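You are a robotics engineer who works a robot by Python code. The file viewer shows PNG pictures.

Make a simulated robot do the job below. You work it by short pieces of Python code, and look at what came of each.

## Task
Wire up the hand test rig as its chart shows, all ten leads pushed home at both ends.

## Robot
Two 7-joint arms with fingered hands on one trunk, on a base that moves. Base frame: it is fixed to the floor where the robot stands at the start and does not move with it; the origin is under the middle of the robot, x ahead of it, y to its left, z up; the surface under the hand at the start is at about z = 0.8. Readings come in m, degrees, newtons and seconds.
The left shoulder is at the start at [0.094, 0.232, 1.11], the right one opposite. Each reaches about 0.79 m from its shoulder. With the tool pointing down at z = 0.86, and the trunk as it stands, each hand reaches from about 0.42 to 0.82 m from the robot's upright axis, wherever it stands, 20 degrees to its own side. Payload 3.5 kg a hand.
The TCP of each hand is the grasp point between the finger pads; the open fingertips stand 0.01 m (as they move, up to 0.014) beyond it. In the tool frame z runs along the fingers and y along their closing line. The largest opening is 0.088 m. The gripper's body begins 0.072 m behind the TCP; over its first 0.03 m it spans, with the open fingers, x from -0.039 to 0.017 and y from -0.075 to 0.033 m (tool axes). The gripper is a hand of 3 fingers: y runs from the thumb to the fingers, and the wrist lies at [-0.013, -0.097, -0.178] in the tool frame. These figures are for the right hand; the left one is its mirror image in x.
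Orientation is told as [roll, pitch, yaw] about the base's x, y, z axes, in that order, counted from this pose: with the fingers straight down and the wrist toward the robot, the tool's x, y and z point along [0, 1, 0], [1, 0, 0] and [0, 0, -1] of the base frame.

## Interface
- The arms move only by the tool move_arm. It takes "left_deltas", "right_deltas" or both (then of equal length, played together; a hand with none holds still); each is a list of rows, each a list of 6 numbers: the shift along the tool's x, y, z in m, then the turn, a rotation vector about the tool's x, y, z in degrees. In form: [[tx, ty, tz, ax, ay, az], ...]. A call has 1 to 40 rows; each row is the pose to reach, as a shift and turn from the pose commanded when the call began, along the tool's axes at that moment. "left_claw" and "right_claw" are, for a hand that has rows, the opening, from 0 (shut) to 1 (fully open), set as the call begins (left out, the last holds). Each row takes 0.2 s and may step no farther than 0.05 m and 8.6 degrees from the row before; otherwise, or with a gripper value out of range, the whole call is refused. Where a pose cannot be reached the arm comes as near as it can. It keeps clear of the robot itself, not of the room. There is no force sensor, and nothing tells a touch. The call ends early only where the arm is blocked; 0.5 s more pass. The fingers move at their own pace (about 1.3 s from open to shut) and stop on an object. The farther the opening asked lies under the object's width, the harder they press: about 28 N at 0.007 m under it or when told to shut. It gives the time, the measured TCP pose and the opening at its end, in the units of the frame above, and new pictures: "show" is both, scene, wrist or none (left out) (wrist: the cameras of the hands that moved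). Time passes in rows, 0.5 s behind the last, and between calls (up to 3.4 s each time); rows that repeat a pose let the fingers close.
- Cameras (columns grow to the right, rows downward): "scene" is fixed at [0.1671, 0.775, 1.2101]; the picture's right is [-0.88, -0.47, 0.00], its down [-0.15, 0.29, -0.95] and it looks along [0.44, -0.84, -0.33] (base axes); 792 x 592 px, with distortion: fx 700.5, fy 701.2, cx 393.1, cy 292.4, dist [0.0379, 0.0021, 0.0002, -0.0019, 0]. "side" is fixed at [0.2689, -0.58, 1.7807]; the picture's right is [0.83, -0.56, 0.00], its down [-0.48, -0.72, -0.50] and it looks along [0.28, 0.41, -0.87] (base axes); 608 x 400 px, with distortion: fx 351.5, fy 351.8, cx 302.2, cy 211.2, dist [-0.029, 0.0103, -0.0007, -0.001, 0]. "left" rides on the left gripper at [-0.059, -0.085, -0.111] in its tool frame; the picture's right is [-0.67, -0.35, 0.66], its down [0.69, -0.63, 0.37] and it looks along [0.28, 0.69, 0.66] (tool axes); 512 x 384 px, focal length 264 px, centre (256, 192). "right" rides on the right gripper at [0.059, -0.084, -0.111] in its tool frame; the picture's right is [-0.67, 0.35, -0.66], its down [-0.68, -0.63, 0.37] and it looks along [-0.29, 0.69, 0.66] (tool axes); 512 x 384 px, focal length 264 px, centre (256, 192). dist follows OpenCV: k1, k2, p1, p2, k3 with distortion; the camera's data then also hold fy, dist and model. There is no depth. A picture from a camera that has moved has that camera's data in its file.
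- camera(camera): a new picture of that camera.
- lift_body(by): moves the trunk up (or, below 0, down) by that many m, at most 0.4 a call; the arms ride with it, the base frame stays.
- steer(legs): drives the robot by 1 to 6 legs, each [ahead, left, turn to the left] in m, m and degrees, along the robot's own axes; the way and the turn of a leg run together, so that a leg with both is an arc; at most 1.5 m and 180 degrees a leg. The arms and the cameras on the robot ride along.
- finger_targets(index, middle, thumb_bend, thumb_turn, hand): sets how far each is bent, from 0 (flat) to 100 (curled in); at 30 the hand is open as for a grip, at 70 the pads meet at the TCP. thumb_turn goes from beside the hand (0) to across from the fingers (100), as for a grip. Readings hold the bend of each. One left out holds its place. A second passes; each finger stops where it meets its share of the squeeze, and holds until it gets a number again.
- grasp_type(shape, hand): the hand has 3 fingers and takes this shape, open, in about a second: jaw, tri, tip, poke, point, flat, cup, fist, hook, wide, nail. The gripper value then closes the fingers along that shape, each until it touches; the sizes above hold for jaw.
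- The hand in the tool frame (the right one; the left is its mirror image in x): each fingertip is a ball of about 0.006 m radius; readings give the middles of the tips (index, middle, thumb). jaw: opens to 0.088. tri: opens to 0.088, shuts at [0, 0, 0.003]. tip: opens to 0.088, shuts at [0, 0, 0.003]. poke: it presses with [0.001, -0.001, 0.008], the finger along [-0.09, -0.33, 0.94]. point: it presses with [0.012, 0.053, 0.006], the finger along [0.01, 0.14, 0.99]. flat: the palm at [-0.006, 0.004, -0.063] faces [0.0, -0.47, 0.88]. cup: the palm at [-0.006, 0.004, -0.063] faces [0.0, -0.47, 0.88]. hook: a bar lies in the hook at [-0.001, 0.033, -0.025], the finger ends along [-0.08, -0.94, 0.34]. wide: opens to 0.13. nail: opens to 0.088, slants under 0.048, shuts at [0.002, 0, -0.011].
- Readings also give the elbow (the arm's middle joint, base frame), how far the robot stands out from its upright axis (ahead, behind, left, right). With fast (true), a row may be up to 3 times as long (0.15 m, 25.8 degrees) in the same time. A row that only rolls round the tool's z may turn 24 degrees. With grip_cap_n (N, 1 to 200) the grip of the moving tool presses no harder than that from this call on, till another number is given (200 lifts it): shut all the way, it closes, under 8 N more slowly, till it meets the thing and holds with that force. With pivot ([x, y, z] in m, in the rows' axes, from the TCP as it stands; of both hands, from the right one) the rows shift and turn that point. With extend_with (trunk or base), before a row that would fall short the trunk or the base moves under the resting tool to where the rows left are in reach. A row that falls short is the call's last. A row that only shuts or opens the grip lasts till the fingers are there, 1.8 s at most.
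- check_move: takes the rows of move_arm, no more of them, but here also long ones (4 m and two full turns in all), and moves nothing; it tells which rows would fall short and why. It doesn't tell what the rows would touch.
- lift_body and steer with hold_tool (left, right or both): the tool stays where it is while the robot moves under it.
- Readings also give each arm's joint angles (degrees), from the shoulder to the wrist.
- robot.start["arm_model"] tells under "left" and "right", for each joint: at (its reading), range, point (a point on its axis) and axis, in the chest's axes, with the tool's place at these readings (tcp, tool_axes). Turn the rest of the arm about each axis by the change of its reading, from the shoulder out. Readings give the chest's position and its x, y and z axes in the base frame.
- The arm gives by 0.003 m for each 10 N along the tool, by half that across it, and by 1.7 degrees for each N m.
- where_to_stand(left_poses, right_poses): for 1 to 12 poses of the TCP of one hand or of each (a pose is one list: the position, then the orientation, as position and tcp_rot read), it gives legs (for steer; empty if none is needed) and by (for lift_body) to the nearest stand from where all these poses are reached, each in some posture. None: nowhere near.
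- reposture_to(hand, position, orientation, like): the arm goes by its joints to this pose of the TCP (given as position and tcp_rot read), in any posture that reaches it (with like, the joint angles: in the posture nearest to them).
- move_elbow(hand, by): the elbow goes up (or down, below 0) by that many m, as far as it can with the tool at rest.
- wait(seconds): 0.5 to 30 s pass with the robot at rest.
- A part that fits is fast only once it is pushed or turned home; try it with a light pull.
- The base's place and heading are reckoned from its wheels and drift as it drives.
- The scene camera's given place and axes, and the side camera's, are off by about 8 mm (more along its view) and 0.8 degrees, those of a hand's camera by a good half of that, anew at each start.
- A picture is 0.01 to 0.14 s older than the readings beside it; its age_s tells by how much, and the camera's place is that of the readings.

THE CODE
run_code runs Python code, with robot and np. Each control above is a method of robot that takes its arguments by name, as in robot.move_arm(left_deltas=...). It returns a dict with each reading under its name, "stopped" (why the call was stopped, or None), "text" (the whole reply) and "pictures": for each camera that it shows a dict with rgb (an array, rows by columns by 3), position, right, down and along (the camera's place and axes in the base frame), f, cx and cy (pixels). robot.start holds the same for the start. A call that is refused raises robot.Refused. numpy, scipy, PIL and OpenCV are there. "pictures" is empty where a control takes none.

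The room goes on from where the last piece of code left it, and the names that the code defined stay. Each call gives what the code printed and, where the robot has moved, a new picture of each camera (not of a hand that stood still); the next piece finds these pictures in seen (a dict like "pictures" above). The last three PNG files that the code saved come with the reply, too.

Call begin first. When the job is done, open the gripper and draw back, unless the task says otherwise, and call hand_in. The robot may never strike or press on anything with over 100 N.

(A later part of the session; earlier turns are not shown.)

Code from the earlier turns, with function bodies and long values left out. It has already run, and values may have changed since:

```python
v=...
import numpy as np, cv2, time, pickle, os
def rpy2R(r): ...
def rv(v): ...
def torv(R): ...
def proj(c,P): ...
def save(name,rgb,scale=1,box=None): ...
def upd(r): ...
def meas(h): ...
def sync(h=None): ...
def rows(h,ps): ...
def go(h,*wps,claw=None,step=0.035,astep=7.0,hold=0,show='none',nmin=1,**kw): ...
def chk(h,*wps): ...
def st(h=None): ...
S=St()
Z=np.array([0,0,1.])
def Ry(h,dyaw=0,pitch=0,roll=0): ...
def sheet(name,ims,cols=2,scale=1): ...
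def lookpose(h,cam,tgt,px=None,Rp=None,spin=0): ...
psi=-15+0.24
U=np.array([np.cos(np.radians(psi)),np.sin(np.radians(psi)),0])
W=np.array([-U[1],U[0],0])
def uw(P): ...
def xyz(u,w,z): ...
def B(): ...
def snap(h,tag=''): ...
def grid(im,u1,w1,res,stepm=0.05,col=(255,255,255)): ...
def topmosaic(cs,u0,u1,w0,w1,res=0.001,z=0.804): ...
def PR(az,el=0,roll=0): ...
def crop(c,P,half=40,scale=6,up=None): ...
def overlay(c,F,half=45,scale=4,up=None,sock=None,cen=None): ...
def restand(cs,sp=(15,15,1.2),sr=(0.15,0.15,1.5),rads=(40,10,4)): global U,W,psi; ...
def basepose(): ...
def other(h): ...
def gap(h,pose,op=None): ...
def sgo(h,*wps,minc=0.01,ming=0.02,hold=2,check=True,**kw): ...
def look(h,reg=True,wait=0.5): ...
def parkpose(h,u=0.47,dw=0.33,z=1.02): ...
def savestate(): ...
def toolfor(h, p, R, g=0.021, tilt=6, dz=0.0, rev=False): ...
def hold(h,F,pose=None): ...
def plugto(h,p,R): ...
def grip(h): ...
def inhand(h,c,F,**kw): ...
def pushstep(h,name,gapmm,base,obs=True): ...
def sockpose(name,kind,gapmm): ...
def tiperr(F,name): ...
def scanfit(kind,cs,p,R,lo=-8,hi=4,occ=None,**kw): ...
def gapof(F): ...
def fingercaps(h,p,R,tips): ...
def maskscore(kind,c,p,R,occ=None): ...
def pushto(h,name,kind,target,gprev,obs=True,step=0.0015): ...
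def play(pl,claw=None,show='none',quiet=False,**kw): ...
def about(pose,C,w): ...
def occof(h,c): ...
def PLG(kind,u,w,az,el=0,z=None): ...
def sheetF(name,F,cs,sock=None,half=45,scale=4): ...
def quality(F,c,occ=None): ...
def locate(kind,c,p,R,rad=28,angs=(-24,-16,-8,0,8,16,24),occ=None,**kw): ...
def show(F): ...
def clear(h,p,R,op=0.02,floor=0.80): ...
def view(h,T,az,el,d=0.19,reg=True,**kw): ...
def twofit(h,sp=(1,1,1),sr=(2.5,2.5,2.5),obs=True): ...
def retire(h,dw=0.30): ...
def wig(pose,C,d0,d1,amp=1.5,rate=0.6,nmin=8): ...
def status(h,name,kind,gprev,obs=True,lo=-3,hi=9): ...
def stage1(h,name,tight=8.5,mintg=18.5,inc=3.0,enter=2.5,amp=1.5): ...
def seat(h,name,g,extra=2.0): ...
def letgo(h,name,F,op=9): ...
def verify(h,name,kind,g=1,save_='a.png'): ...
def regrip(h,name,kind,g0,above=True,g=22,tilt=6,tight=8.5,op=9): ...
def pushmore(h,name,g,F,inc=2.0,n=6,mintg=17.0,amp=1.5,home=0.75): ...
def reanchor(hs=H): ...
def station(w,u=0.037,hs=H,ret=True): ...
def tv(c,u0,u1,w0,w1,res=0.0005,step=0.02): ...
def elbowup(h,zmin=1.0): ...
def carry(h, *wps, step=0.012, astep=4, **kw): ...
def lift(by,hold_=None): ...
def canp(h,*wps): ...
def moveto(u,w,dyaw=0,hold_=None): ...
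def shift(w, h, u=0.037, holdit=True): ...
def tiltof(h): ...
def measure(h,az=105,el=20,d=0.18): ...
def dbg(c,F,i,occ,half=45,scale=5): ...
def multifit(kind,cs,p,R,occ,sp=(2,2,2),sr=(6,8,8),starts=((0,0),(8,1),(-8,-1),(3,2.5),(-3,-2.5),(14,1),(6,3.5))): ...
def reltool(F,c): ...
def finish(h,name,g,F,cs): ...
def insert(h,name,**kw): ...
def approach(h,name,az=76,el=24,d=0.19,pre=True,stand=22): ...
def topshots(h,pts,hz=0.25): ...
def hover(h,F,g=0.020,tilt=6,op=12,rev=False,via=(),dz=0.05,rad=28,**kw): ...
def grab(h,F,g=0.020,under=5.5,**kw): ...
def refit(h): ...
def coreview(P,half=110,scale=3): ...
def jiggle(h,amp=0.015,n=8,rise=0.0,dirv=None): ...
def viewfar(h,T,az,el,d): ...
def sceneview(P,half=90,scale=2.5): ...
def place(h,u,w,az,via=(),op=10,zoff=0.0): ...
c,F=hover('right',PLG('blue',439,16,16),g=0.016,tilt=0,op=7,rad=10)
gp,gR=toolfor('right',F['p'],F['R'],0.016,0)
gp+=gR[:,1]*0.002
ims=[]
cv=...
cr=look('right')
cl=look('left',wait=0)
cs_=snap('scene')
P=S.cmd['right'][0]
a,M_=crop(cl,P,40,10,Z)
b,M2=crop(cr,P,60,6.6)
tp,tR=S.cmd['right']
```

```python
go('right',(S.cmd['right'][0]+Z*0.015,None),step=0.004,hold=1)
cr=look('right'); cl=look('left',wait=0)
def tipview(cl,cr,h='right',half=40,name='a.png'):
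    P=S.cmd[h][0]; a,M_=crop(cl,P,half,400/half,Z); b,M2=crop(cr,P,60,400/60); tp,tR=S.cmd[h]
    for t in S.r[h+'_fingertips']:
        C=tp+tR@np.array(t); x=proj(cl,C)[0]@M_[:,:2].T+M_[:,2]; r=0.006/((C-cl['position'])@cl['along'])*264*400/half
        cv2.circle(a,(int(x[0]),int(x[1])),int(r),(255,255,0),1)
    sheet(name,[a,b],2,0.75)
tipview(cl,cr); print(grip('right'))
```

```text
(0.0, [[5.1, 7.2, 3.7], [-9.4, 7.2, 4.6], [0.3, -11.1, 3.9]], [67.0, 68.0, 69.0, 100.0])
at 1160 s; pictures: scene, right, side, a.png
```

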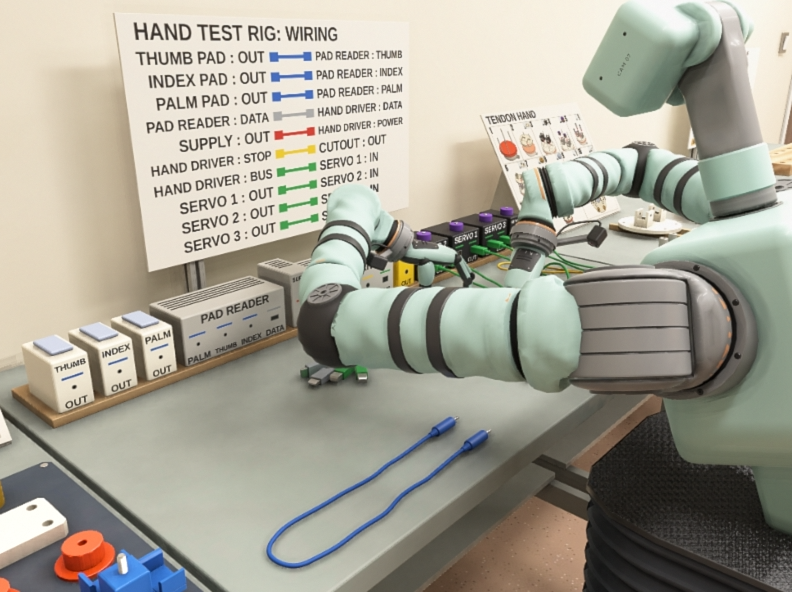

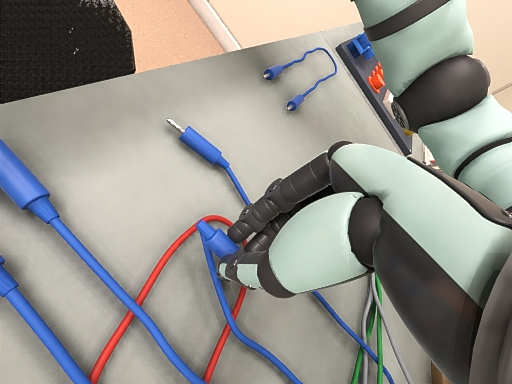

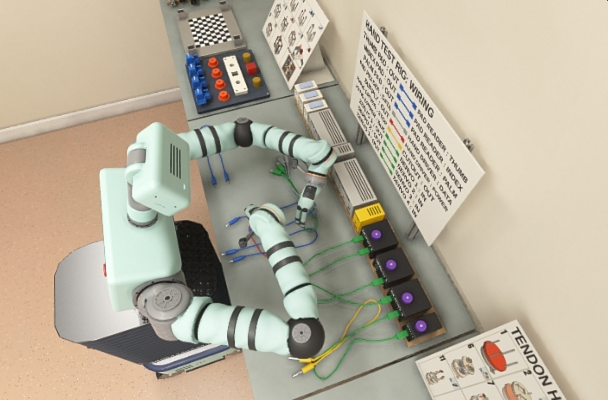

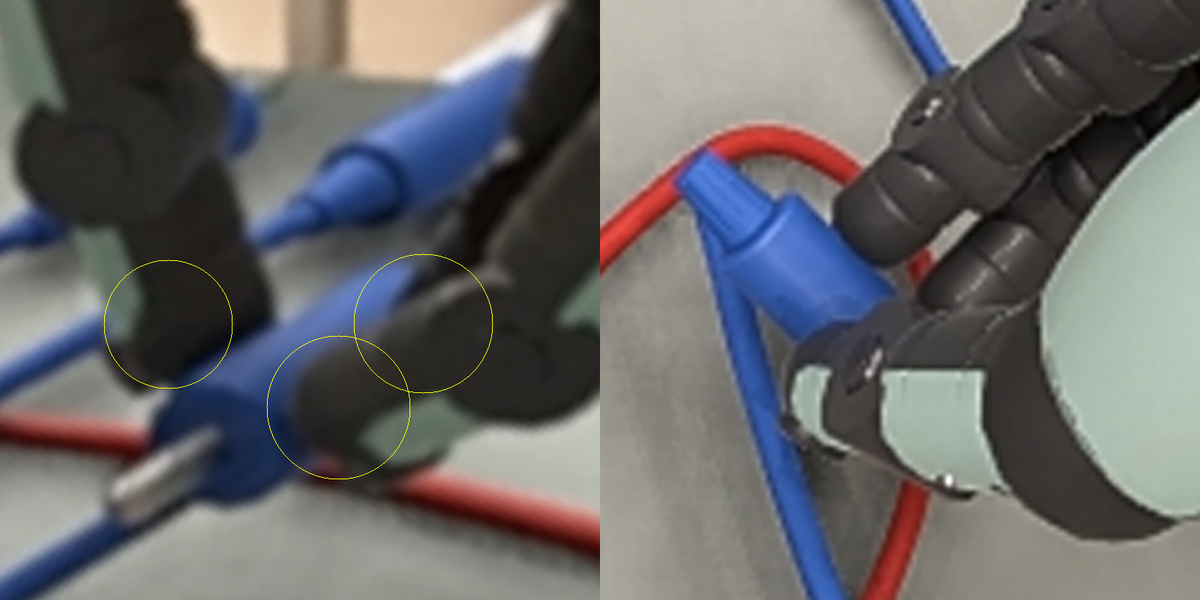

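```python
h='right'; tp,tR=S.cmd[h]
F0=dict(kind='blue',p=xyz(0.441,0.015,0.8057)+Z*(tp[2]-0.8100),R=PR(9))
F=multifit('blue',[cr,cl],F0['p'],F0['R'],occof(h,cr),sp=(3,3,3)); print(show(F),F['inl'],F['voff'].round(1)); hold(h,F); print(S.held[h]['p'],tiltof(h))
sheetF('a.png',F,[cr,cl])
print(uw(S.cmd['left'][0]))
sgo('left',(S.cmd['left'][0]+Z*0.05+W*0.04,None),(S.cmd['left'][0]+Z*0.12+W*0.15-U*0.03,None),parkpose('left',0.5,0.33,1.02),minc=0.0,ming=0.0)
```

```text
front [437.5  14.8 826.2] ang [4.5 3.  0. ] n 137 med 0.23 q [0.48, 0.2] 77.47642665667424 [[-0.  0. -0.]
 [ 0. -0.  0.]]
[-0.0125 -0.0012  0.008 ] -2.9484251187380432
[ 0.5638 -0.0115  0.8377]
Traceback (most recent call last):
  File "code112", line 6, in <module>
    sgo('left',(S.cmd['left'][0]+Z*0.05+W*0.04,None),(S.cmd['left'][0]+Z*0.12+W*0.15-U*0.03,None),parkpose('left',0.5,0.33,1.02),minc=0.0,ming=0.0)
    ~~~^^^^^^^^^^^^^^^^^^^^^^^^^^^^^^^^^^^^^^^^^^^^^^^^^^^^^^^^^^^^^^^^^^^^^^^^^^^^^^^^^^^^^^^^^^^^^^^^^^^^^^^^^^^^^^^^^^^^^^^^^^^^^^^^^^^^^^^^^^^^
RuntimeError: left hand would fall short: row 2, 3, 4, 5 (row 2: joint 5 at its end (1 is at the shoulder); short by 0.012 m and 0.0 degrees; another posture of the arm reaches the last pose; with extend_with the robot looks for a place from which the rows are in reach)
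left fingertips at the last pose, as now bent (base frame): [[0.608, 0.182, 1.017], [0.622, 0.188, 1.017], [0.599, 0.216, 1.018]]
at 1160 s; pictures: scene, side, a.png
```

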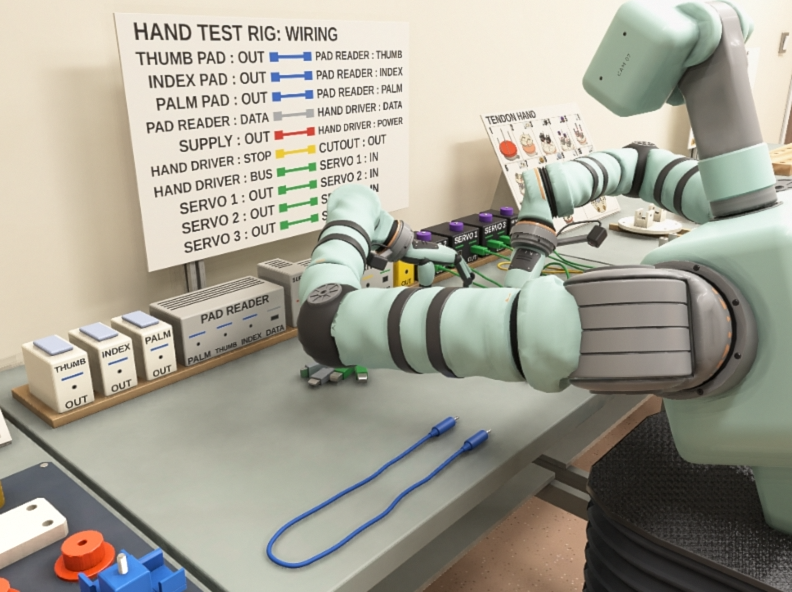

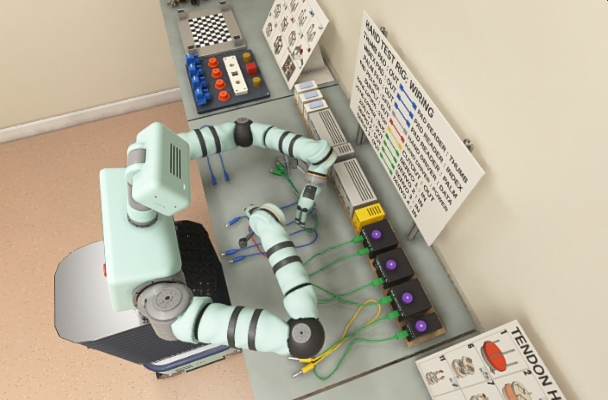

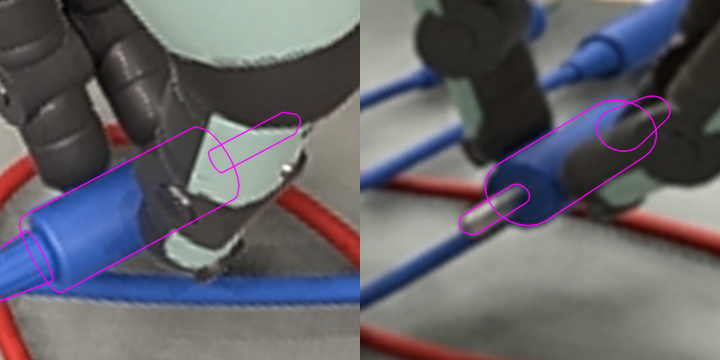

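```python
src='''
def retire(h,dw=0.30,u=0.50,z=1.0):
    sg=1 if h=='left' else -1; p,R=S.cmd[h]; q=uw(p); pk=parkpose(h,u,dw,z); w=torv(pk[1]@R.T); err=None
    p1=p+Z*0.03-U*max(0.0,min(0.06,q[0]-0.55))+W*sg*0.03
    for wps in ([(p1,None),pk],[(p1,rv(w*0.12)@R),pk],[(p+Z*0.03,rv(w*0.1)@R),(p1+Z*0.05,rv(w*0.4)@R),pk],[(p+Z*0.02,None),pk],[pk]):
        try: return sgo(h,*wps,minc=0.0,ming=0.0)
        except RuntimeError as e:
            err=e
            if 'stopped' in str(e): raise
    raise err
'''
open('lib31.py','w').write(src); exec(src)
retire('left',0.33); st()
```

```text
left [0.6039, 0.2015, 1.0001] [0.0, -0.2, -64.8] w 0.0237 q [84.4, 108.0, -37.4, 105.7, 152.4, -87.5, 4.6] elb [0.3593, 0.4583, 1.0785]
right [0.4129, -0.0911, 0.834] [0.0, 0.0, 84.0] w 0.0 q [103.1, 58.5, -68.8, 129.7, 115.5, -62.3, 11.3] elb [0.3298, -0.4633, 1.0146]
at 1164 s; pictures: scene, left, side
```

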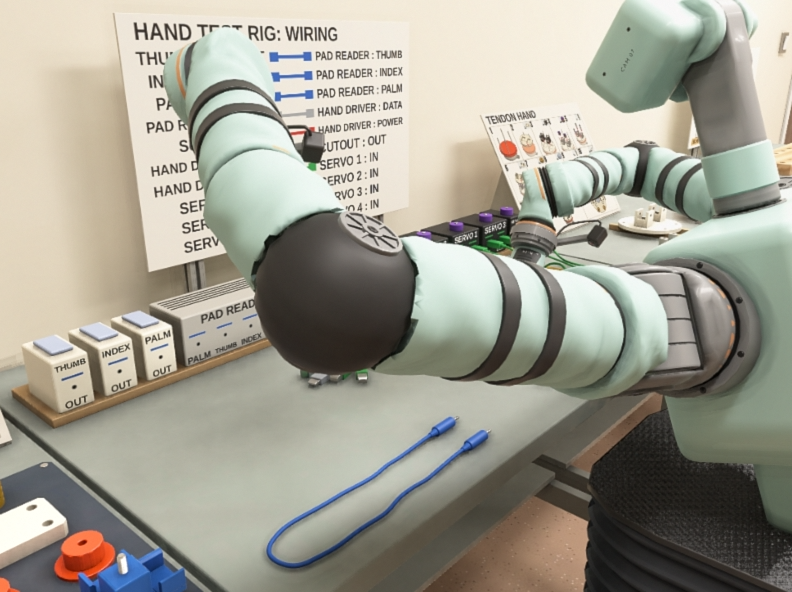

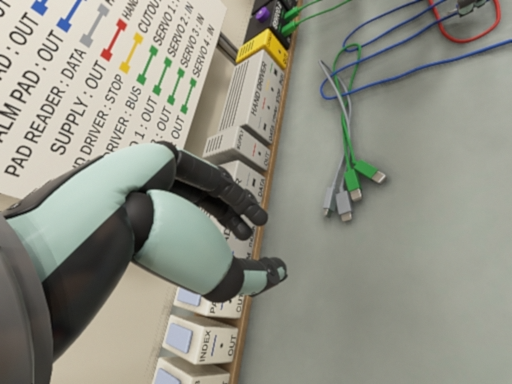

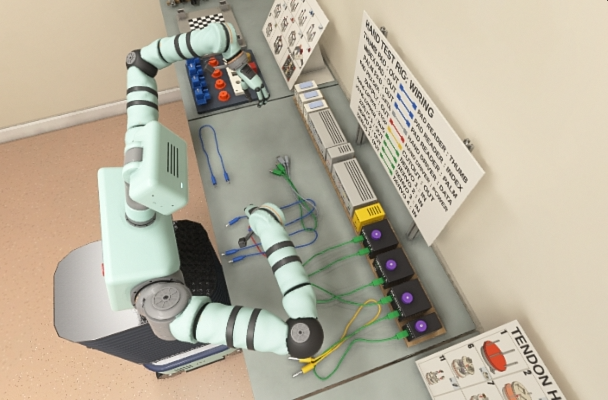

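```python
h='right'
carry(h,(460,15,880,3,3),(540,18,950,0,8),(600,20,1010,0,18),step=0.012)
c,F=refit(h)
v=lookpose('left',xyz(0.52,0.27,1.00),xyz(0.59,0.03,0.87),(340,150)); sgo('left',v); cl=look('left')
save('a.png',cl['rgb'],2)
```

```text
refit front [ 597.7   20.5 1009.8] ang [ 0.4 18.  -0.5] n 0 med 9.00 q  0.0022
Traceback (most recent call last):
  File "code114", line 3, in <module>
    c,F=refit(h)
        ~~~~~^^^
RuntimeError: plug not seen in the grip
at 1170 s; pictures: scene, right, side
```

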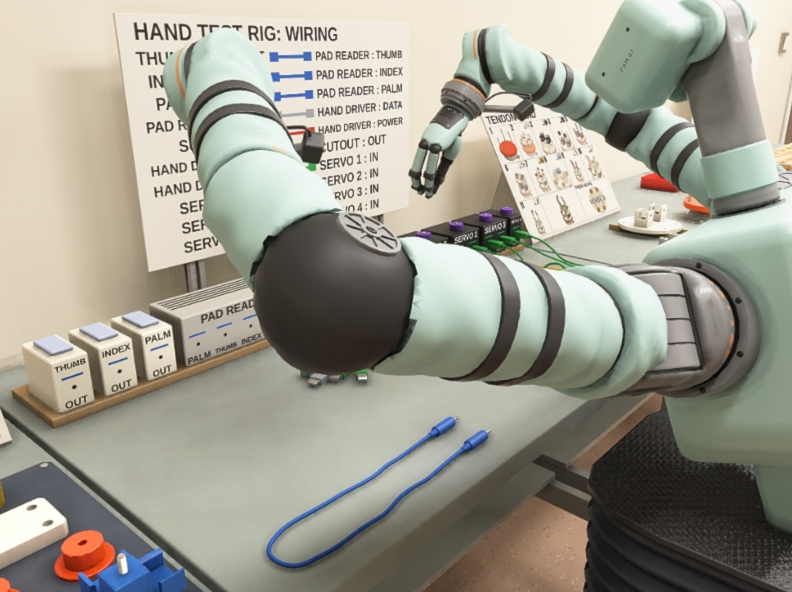

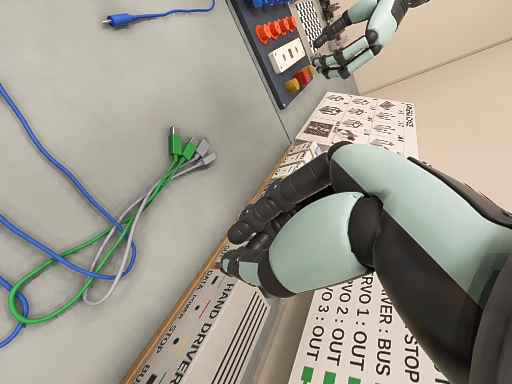

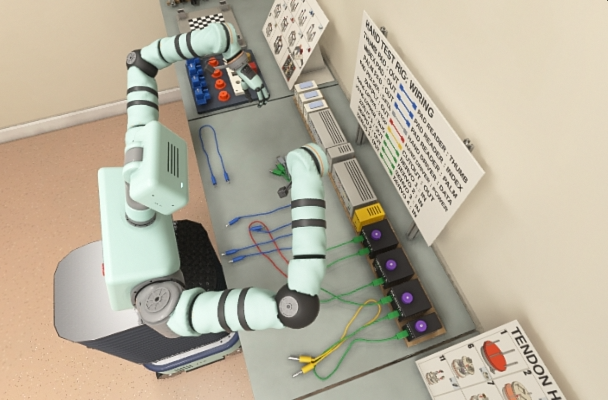

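```python
h='right'
sgo(h,(xyz(0.53,0.0,0.97),Ry(h)),claw=0.4)
T=S.cmd[h][0]+Z*0.01
v=lookpose('left',xyz(0.42,0.14,0.985),T,(370,110),rpy2R([0,0,psi-10])); print(clear('left',*v),gap('left',v),chk('left',v)[:100])
try:
    cl=view('left',T,25,5,0.17,daz=12,dele=10)
except Exception as e: print(e)
print(uw(S.pics[-1]['position']))
```

```text
(0.116, 0.136, 0.257) 0.046037215570860754 every row is in reach
left fingertips at the last pose, as now bent (base frame): [[0.571, -0.068, 0
!! left err mm [ 2.5 73.  12.6] deg [  9.6   5.7 -11.9]
[0.3908 0.1641 1.0383]
at 1174 s; pictures: scene, right, left, side
```

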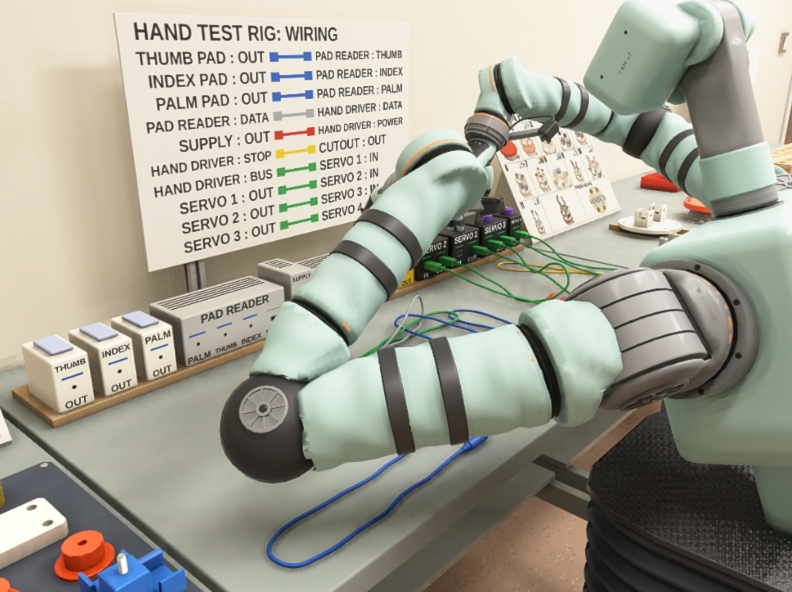

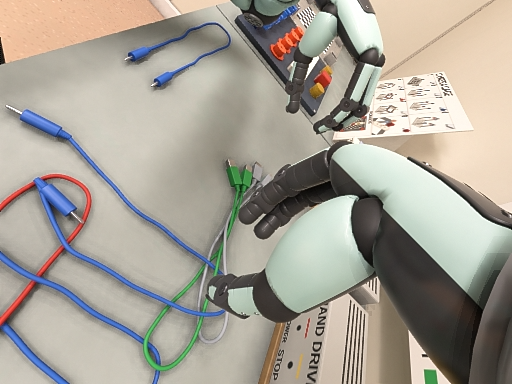

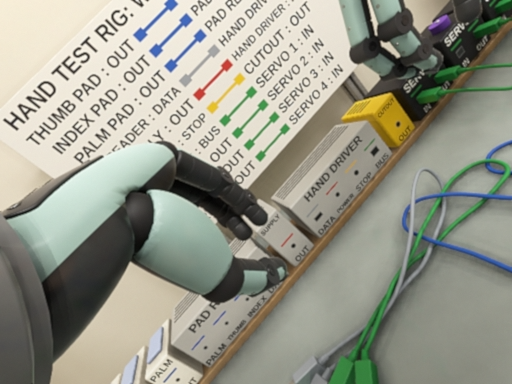

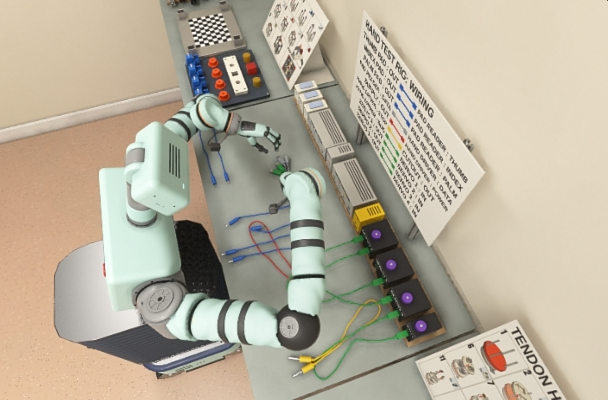

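```python
sync('left'); st(); print(S.r.get('stopped'))
src='''
def play(pl,claw=None,show='none',quiet=False,**kw):
    n=max(len(v) for v in pl.values()); pl={h:v+[v[-1]]*(n-len(v)) for h,v in pl.items()}
    for i in range(0,n,40):
        a=dict(kw)
        for h,v in pl.items():
            a[h+'_deltas']=rows(h,v[i:i+40])
            if claw and h in claw and claw[h] is not None and i==0: a[h+'_claw']=float(claw[h])
        r=upd(robot.move_arm(**a)); S.last=r; short=False
        for h,v in pl.items(): S.cmd[h]=v[i:i+40][-1]
        for h in pl:
            p,R=meas(h); e=p-S.cmd[h][0]; ea=torv(R@S.cmd[h][1].T)
            if r['stopped'] or np.linalg.norm(e)>0.008 or np.linalg.norm(ea)>2: print('!!',h,'err mm',(e@B()*1000).round(1),'deg',ea.round(1))
            if np.linalg.norm(e)>0.02 or np.linalg.norm(ea)>6: short=True
        if r['stopped'] or short:
            print('STOPPED:',r['stopped'],r['text'][:400])
            for h in pl: sync(h)
            raise RuntimeError('stopped')
    return r
'''
open('lib32.py','w').write(src); exec(src)
elbowup('left',1.05); st('left')
T=S.cmd['right'][0]+Z*0.012
v=lookpose('left',xyz(0.42,0.15,1.03),T,(380,100),S.cmd['left'][1]); print(clear('left',*v),gap('left',v),chk('left',v)[:200])
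```

```text
left [0.5571, 0.0334, 0.971] [-3.8, -26.0, -34.0] w 0.0237 q [67.9, 63.5, -5.0, 144.5, 94.6, -112.3, 91.2] elb [0.4784, 0.3694, 0.9128]
right [0.5102, -0.1354, 0.9706] [0.1, -0.2, 75.1] w 0.0331 q [117.9, 60.4, -64.5, 103.6, 142.5, -79.3, 4.9] elb [0.3242, -0.4526, 1.0787]
None
elbow left 0.9128 -> 0.9256 None
left [0.5575, 0.0333, 0.9707] [-3.8, -26.0, -34.0] w 0.0237 q [67.8, 66.8, -6.9, 144.5, 92.8, -107.7, 90.6] elb [0.4749, 0.3792, 0.9256]
(0.148, 0.148, 0.258) 0.052336387343789835 every row is in reach
left fingertips at the last pose, as now bent (base frame): [[0.573, -0.048, 0.973], [0.586, -0.039, 0.97], [0.557, -0.022, 0.955]]
at 1174 s; pictures: scene, side
```

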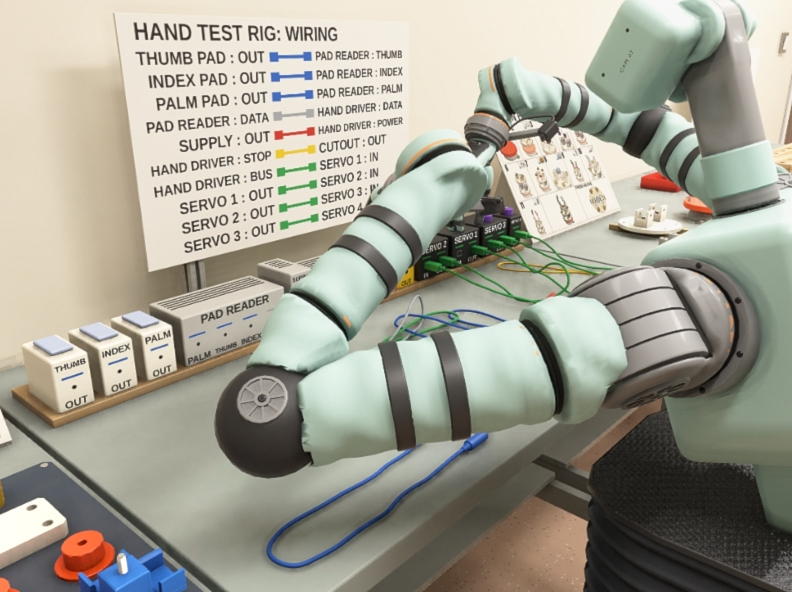

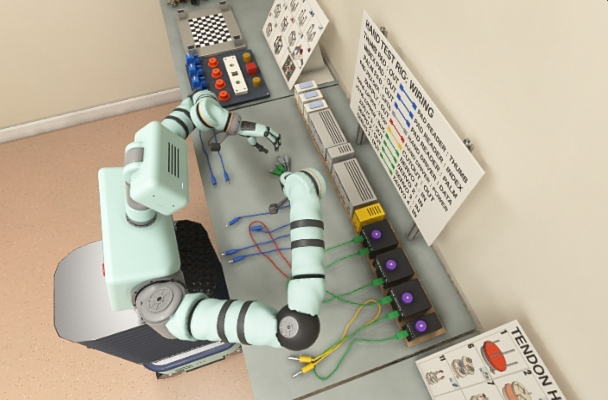

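```python
retire('left',0.3,0.52,1.04); elbowup('left',1.08)
h='right'; sgo(h,(xyz(0.62,0.0,1.0),Ry(h,-45)),claw=0.3)
T=S.cmd[h][0]+Z*0.012
cl=view('left',T,50,6,0.17,daz=8,dele=6); print(uw(cl['position']))
ims=[]
def shot(lbl,half=45):
    c=look('left',False,wait=0.5); a,M_=crop(c,S.cmd['right'][0]+Z*0.012,half,200/half,Z); cv2.putText(a,lbl,(5,20),0,0.6,(255,0,0),2); ims.append(a); print(lbl,grip('right'))
for op in (24,11,4):
    go(h,(None,None),claw=op/88,hold=4); shot('jaw %d'%op)
sheet('a.png',ims,3)
```

```text
elbow left 1.0061 -> 1.0861 None
[0.5182 0.1271 1.036 ]
jaw 24 (0.0253, [[6.0, 18.3, 2.7], [-9.3, 17.4, 3.4], [0.3, -18.5, 1.6]], [59.0, 59.0, 58.0, 100.0])
jaw 11 (0.0115, [[5.4, 10.9, 3.1], [-9.3, 11.6, 3.1], [0.2, -11.8, 1.9]], [65.0, 65.0, 65.0, 100.0])
jaw 4 (0.0027, [[5.3, 8.7, 4.4], [-8.7, 7.5, 3.0], [0.2, -9.0, 3.0]], [67.0, 68.0, 69.0, 100.0])
at 1189 s; pictures: scene, right, left, side, a.png
```

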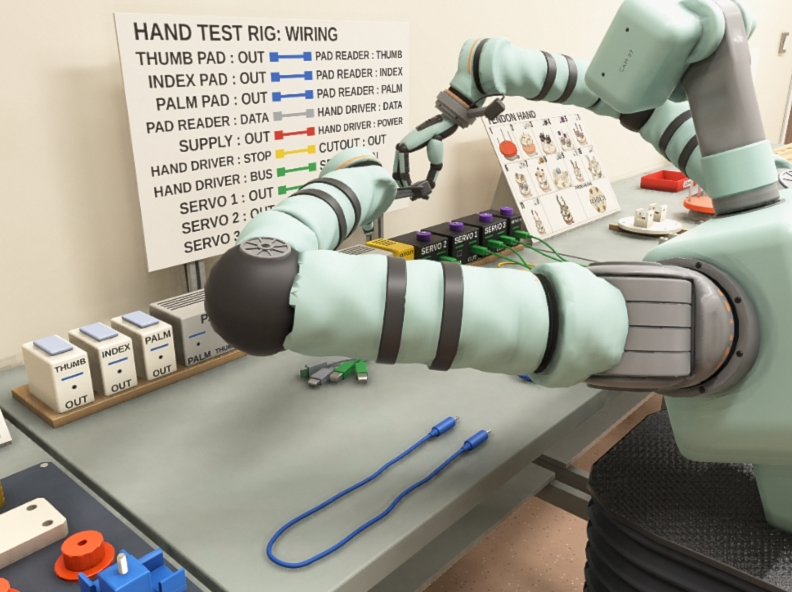

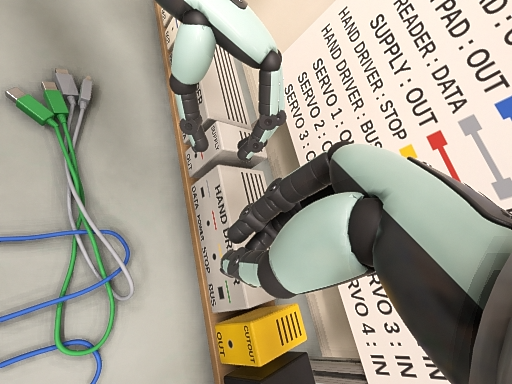

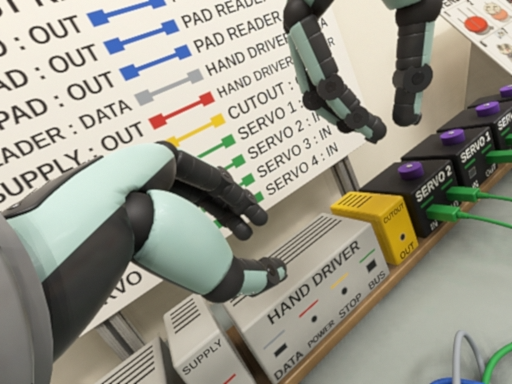

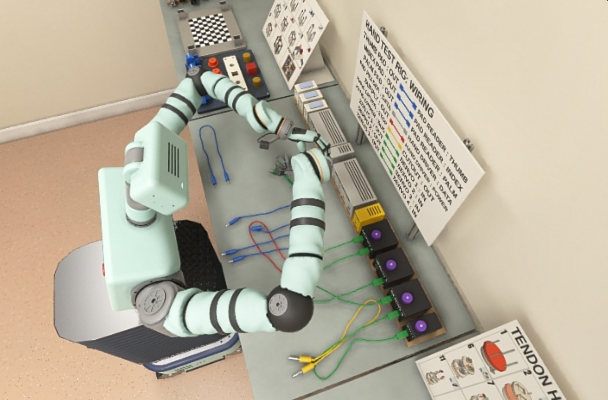

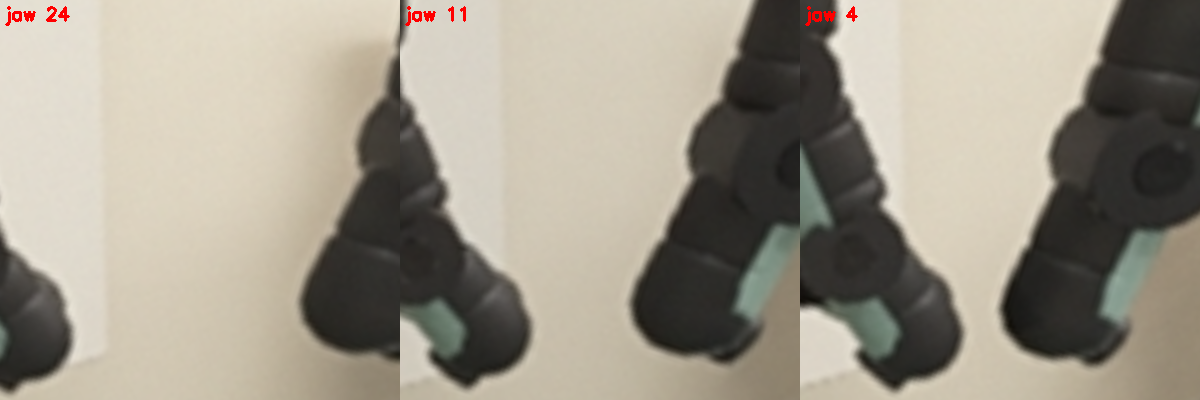

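```python
ims=[]
def shot(lbl,half=62):
    c=look('left',False,wait=0.5); a,M_=crop(c,S.cmd['right'][0]+Z*0.012,half,200/half,Z); cv2.putText(a,lbl,(5,20),0,0.6,(255,0,0),2); ims.append(a); print(lbl,grip('right'))
upd(robot.grasp_type(shape='nail',hand='right'))
for op in (48,32,22,11,4):
    go(h,(None,None),claw=op/88,hold=4); shot('nail %d'%op)
cn=look('right',False)
upd(robot.grasp_type(shape='tri',hand='right'))
for op in (22,11,4):
    go(h,(None,None),claw=op/88,hold=4); shot('tri %d'%op)
sheet('a.png',ims,4); save('b.png',cn['rgb'],1.5)
```

```text
nail 48 (0.0481, [[0.0, 29.9, -11.3], [-8.2, -2.5, -40.3], [-0.3, -30.6, -10.6]], [55.0, 93.0, 38.0, 100.0])
nail 32 (0.0319, [[1.7, 22.7, -11.0], [-7.7, -3.2, -38.4], [1.1, -23.7, -10.6]], [65.0, 93.0, 46.0, 100.0])
nail 22 (0.0219, [[1.1, 17.0, -10.3], [-7.3, -3.0, -40.3], [1.9, -16.9, -11.9]], [71.0, 93.0, 50.0, 100.0])
nail 11 (0.0099, [[1.6, 10.7, -10.1], [-7.3, -3.0, -40.3], [1.2, -12.6, -10.8]], [73.0, 93.0, 50.0, 100.0])
nail 4 (0.0041, [[2.8, 8.1, -9.4], [-8.0, -3.0, -40.0], [2.1, -9.6, -11.9]], [74.0, 93.0, 50.0, 100.0])
tri 22 (0.0203, [[7.6, 16.9, 3.1], [-8.3, 17.5, 2.7], [0.4, -17.5, 3.0]], [60.0, 60.0, 62.0, 100.0])
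tri 11 (0.0106, [[7.9, 11.2, 3.5], [-6.8, 10.9, 3.0], [0.0, -11.8, 3.4]], [65.0, 65.0, 66.0, 100.0])
tri 4 (0.0038, [[7.8, 7.7, 4.1], [-6.8, 8.0, 3.0], [0.2, -9.3, 1.7]], [67.0, 68.0, 68.0, 100.0])
at 1212 s; pictures: scene, side, a.png, b.png
```

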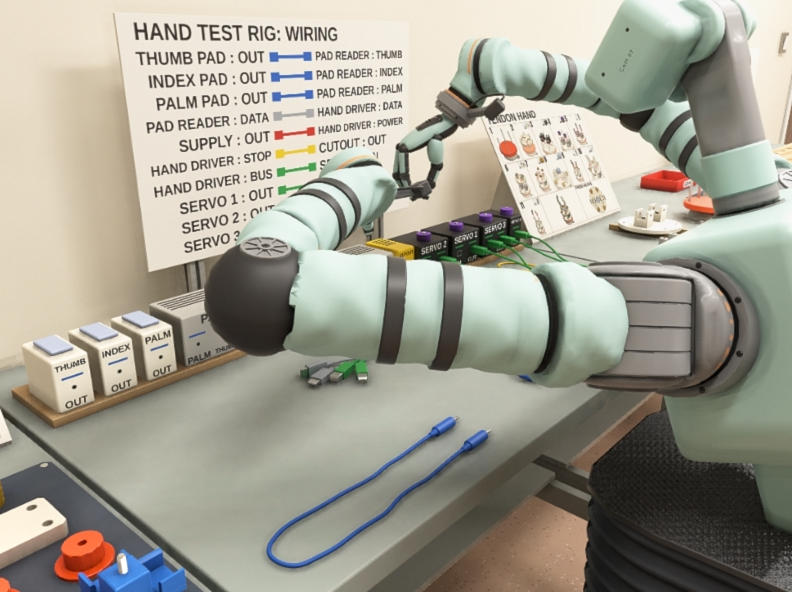

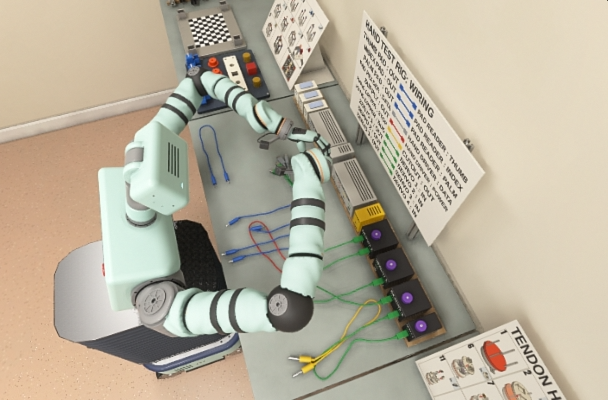

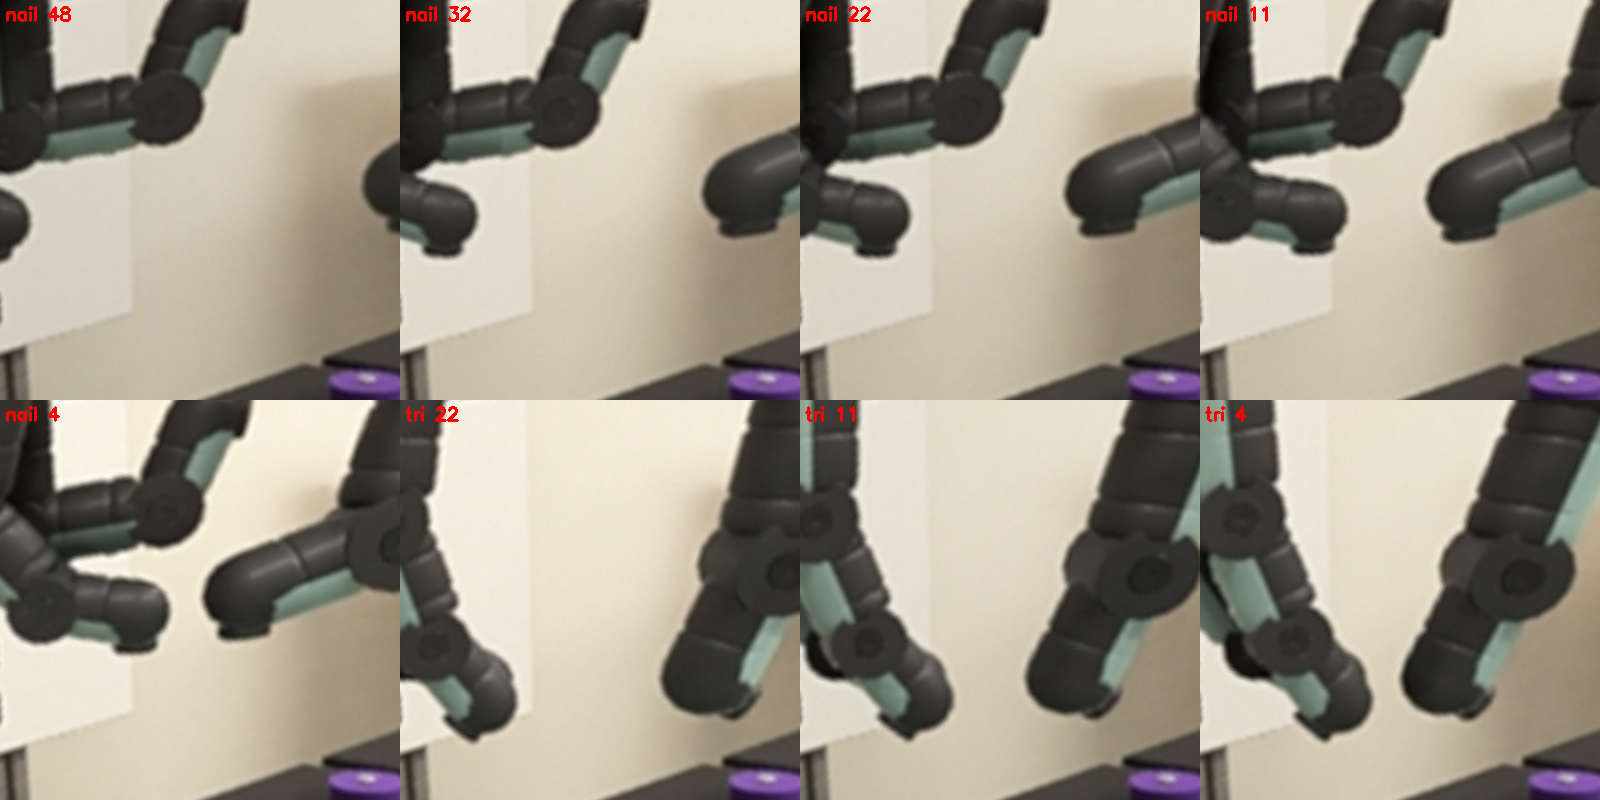

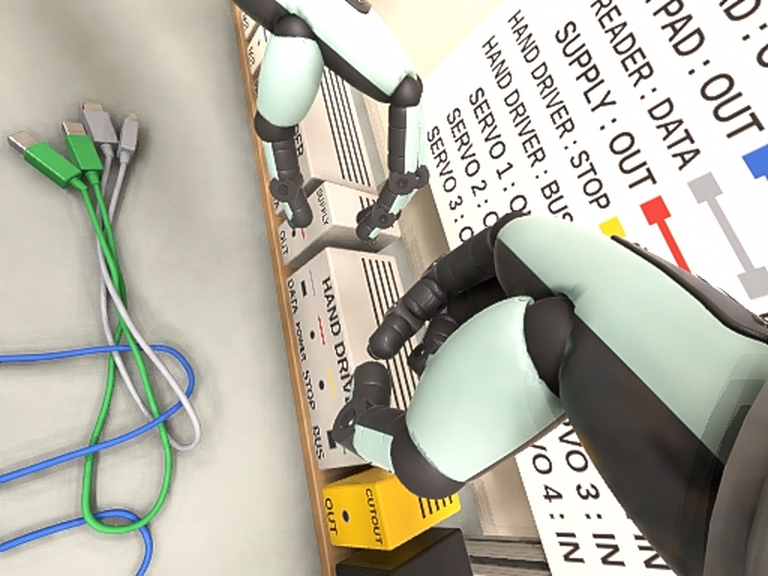

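```python
upd(robot.grasp_type(shape='jaw',hand='right')); go('right',(None,None),claw=0.3,hold=3)
cs=station(0.34,-0.04)
im=grid(topmosaic(cs,0.30,0.72,0.0,0.56,0.0006),0.72,0.56,0.0006,0.05); save('a.png',im)
```

```text
base [-0.039  0.345  0.39 ]
restand {'n': 122, 'med': 0.07, 'dx': array([ 0.65,  1.3 ,  0.01, -0.03,  0.01,  0.21]), 'sd': array([0.35, 0.43, 0.39, 0.06, 0.1 , 0.07])}
restand {'n': 170, 'med': 0.1, 'dx': array([ 1.39, -0.04,  0.12,  0.09,  0.02,  0.29]), 'sd': array([0.29, 0.18, 0.32, 0.02, 0.09, 0.03])}
at 1229 s; pictures: scene, right, left, side, a.png
```

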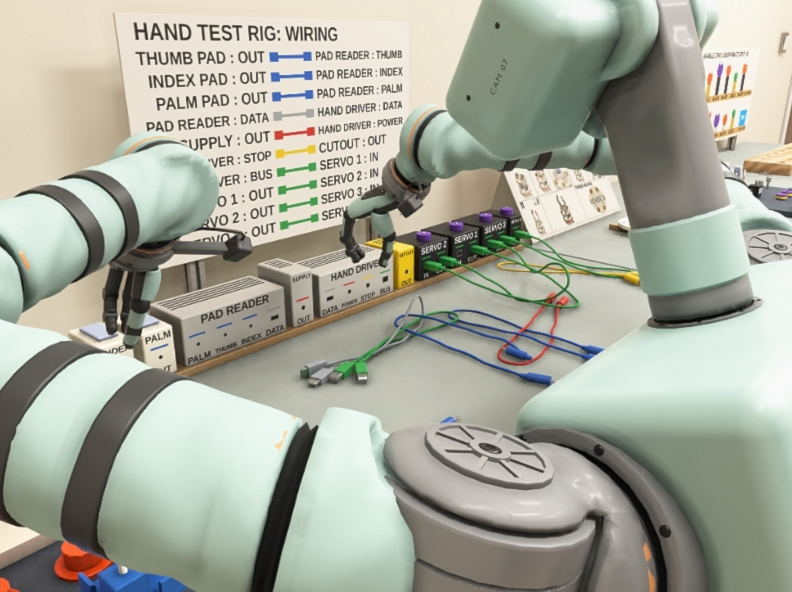

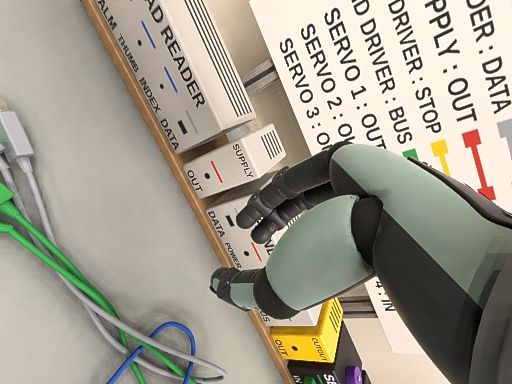

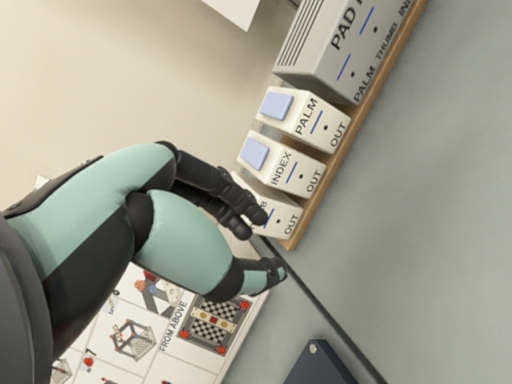

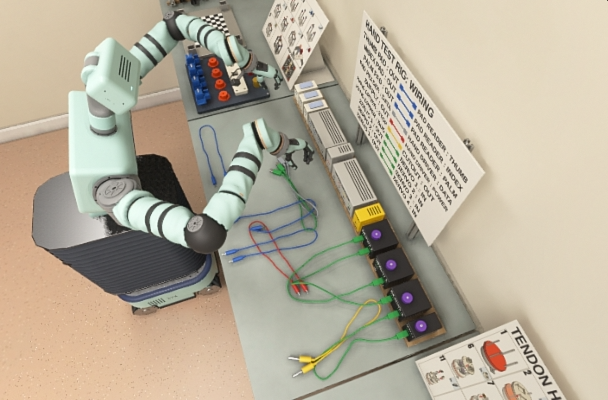

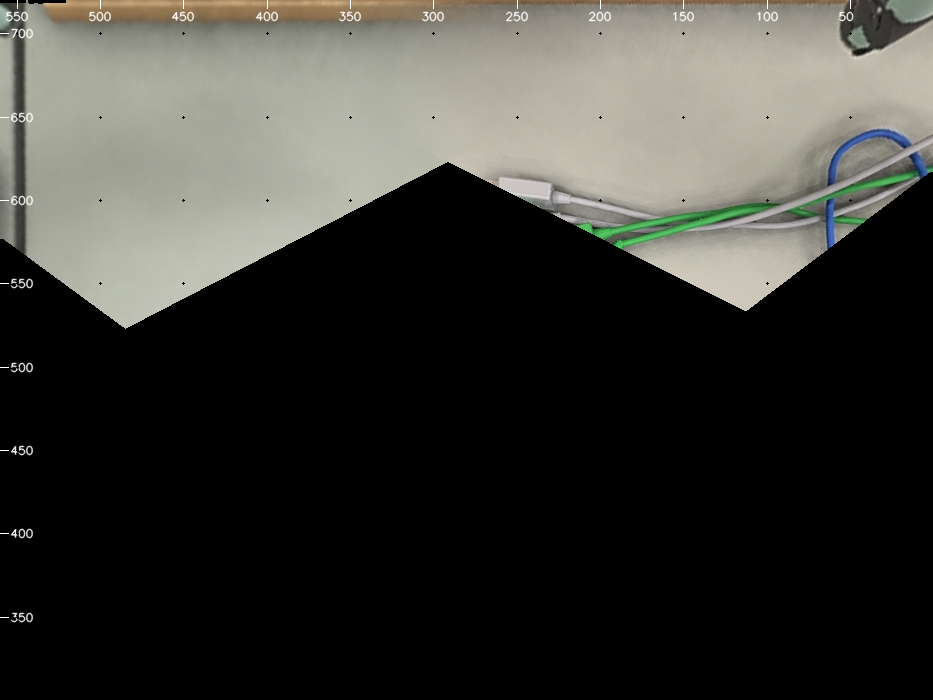

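```python
h='right'; retire('left',0.30)
F=PLG('blue',380,227,-90)
gp,gR=toolfor(h,F['p'],F['R'],0.016,0)
print(chk(h,(gp+Z*0.12,gR),(gp+Z*0.05,gR),(gp,gR))[:300])
c,F=hover(h,F,g=0.016,tilt=0,op=11,via=[(gp+Z*0.12+U*0.03,gR)])
save('a.png',overlay(c,F,60,5)); st(h)
```

```text
right hand would fall short: row 4, 5 (row 4: joint 4, 7 at its end (1 is at the shoulder); short by 0.048 m and 0.0 degrees; the last pose is in reach with the trunk moved by 0.05 m; with extend_with the robot looks for a place from which the rows are in reach)
right fingertips at the last pose, as
Traceback (most recent call last):
  File "code120", line 5, in <module>
    c,F=hover(h,F,g=0.016,tilt=0,op=11,via=[(gp+Z*0.12+U*0.03,gR)])
        ~~~~~^^^^^^^^^^^^^^^^^^^^^^^^^^^^^^^^^^^^^^^^^^^^^^^^^^^^^^
RuntimeError: right hand would fall short: row 4 (row 4: joint 4 at its end (1 is at the shoulder); short by 0.034 m and 0.0 degrees; the last pose is in reach with the trunk moved by -0.05 m; with extend_with the robot looks for a place from which the rows are in reach)
right fingertips at the last pose, as now bent (base frame): [[0.448, 0.142, 0.858], [0.445, 0.129, 0.857], [0.41, 0.148, 0.859]]
at 1232 s; pictures: scene, left, side
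```

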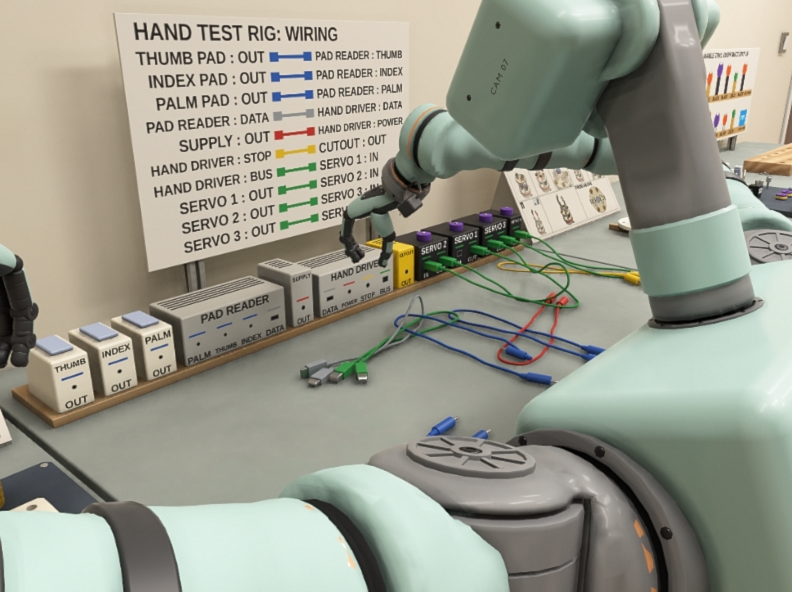

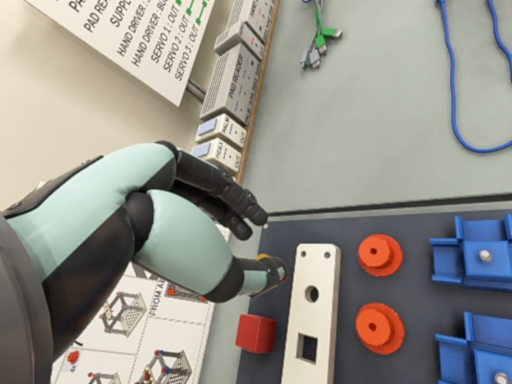

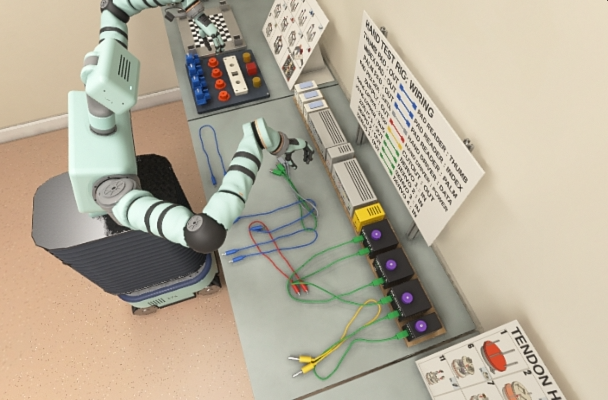

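```python
src='''
def quickreg(h,w=None,u=0.47):
    b=basepose(); sg=1 if h=='left' else -1; w=float(np.clip(b[1]+sg*0.17,-0.33,0.42)) if w is None else w
    v=lookpose(h,xyz(min(u,b[0]+0.56),w,1.0),xyz(0.68,w,0.84),(340,170) if h=='left' else (170,170)); sgo(h,v)
    ok=restand([look(h,False)]); savestate(); return ok
'''
open('lib33.py','w').write(src); exec(src)
moveto(-0.14,0.34); quickreg('right',0.22)
F=PLG('blue',380,227,-90)
gp,gR=toolfor(h,F['p'],F['R'],0.016,0)
print(chk(h,(gp+Z*0.12,gR),(gp+Z*0.05,gR),(gp,gR))[:300])
c,F=hover(h,F,g=0.016,tilt=0,op=11,via=[(gp+Z*0.12+U*0.03,gR)])
save('a.png',overlay(c,F,60,5)); st(h)
```

```text
base [-0.141  0.337  0.14 ]
restand {'n': 180, 'med': 0.08, 'dx': array([-0.4 ,  1.31,  0.8 , -0.05,  0.01,  0.18]), 'sd': array([0.32, 0.31, 0.53, 0.03, 0.1 , 0.04])}
every row is in reach
right fingertips at the last pose, as now bent (base frame): [[0.448, 0.138, 0.803], [0.444, 0.124, 0.802], [0.409, 0.143, 0.804]]
hover front [377.6 226.5 805.7] ang [-88.6   0.1  -0. ] n 114 med 0.06 q 1.15 reg 0
right [0.4291, 0.1393, 0.8589] [0.0, 0.0, -15.6] w 0.0211 q [122.3, 65.7, -86.1, 128.8, 96.0, -95.4, 123.8] elb [0.216, -0.1069, 1.0903]
at 1240 s; pictures: scene, right, left, side, a.png
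```

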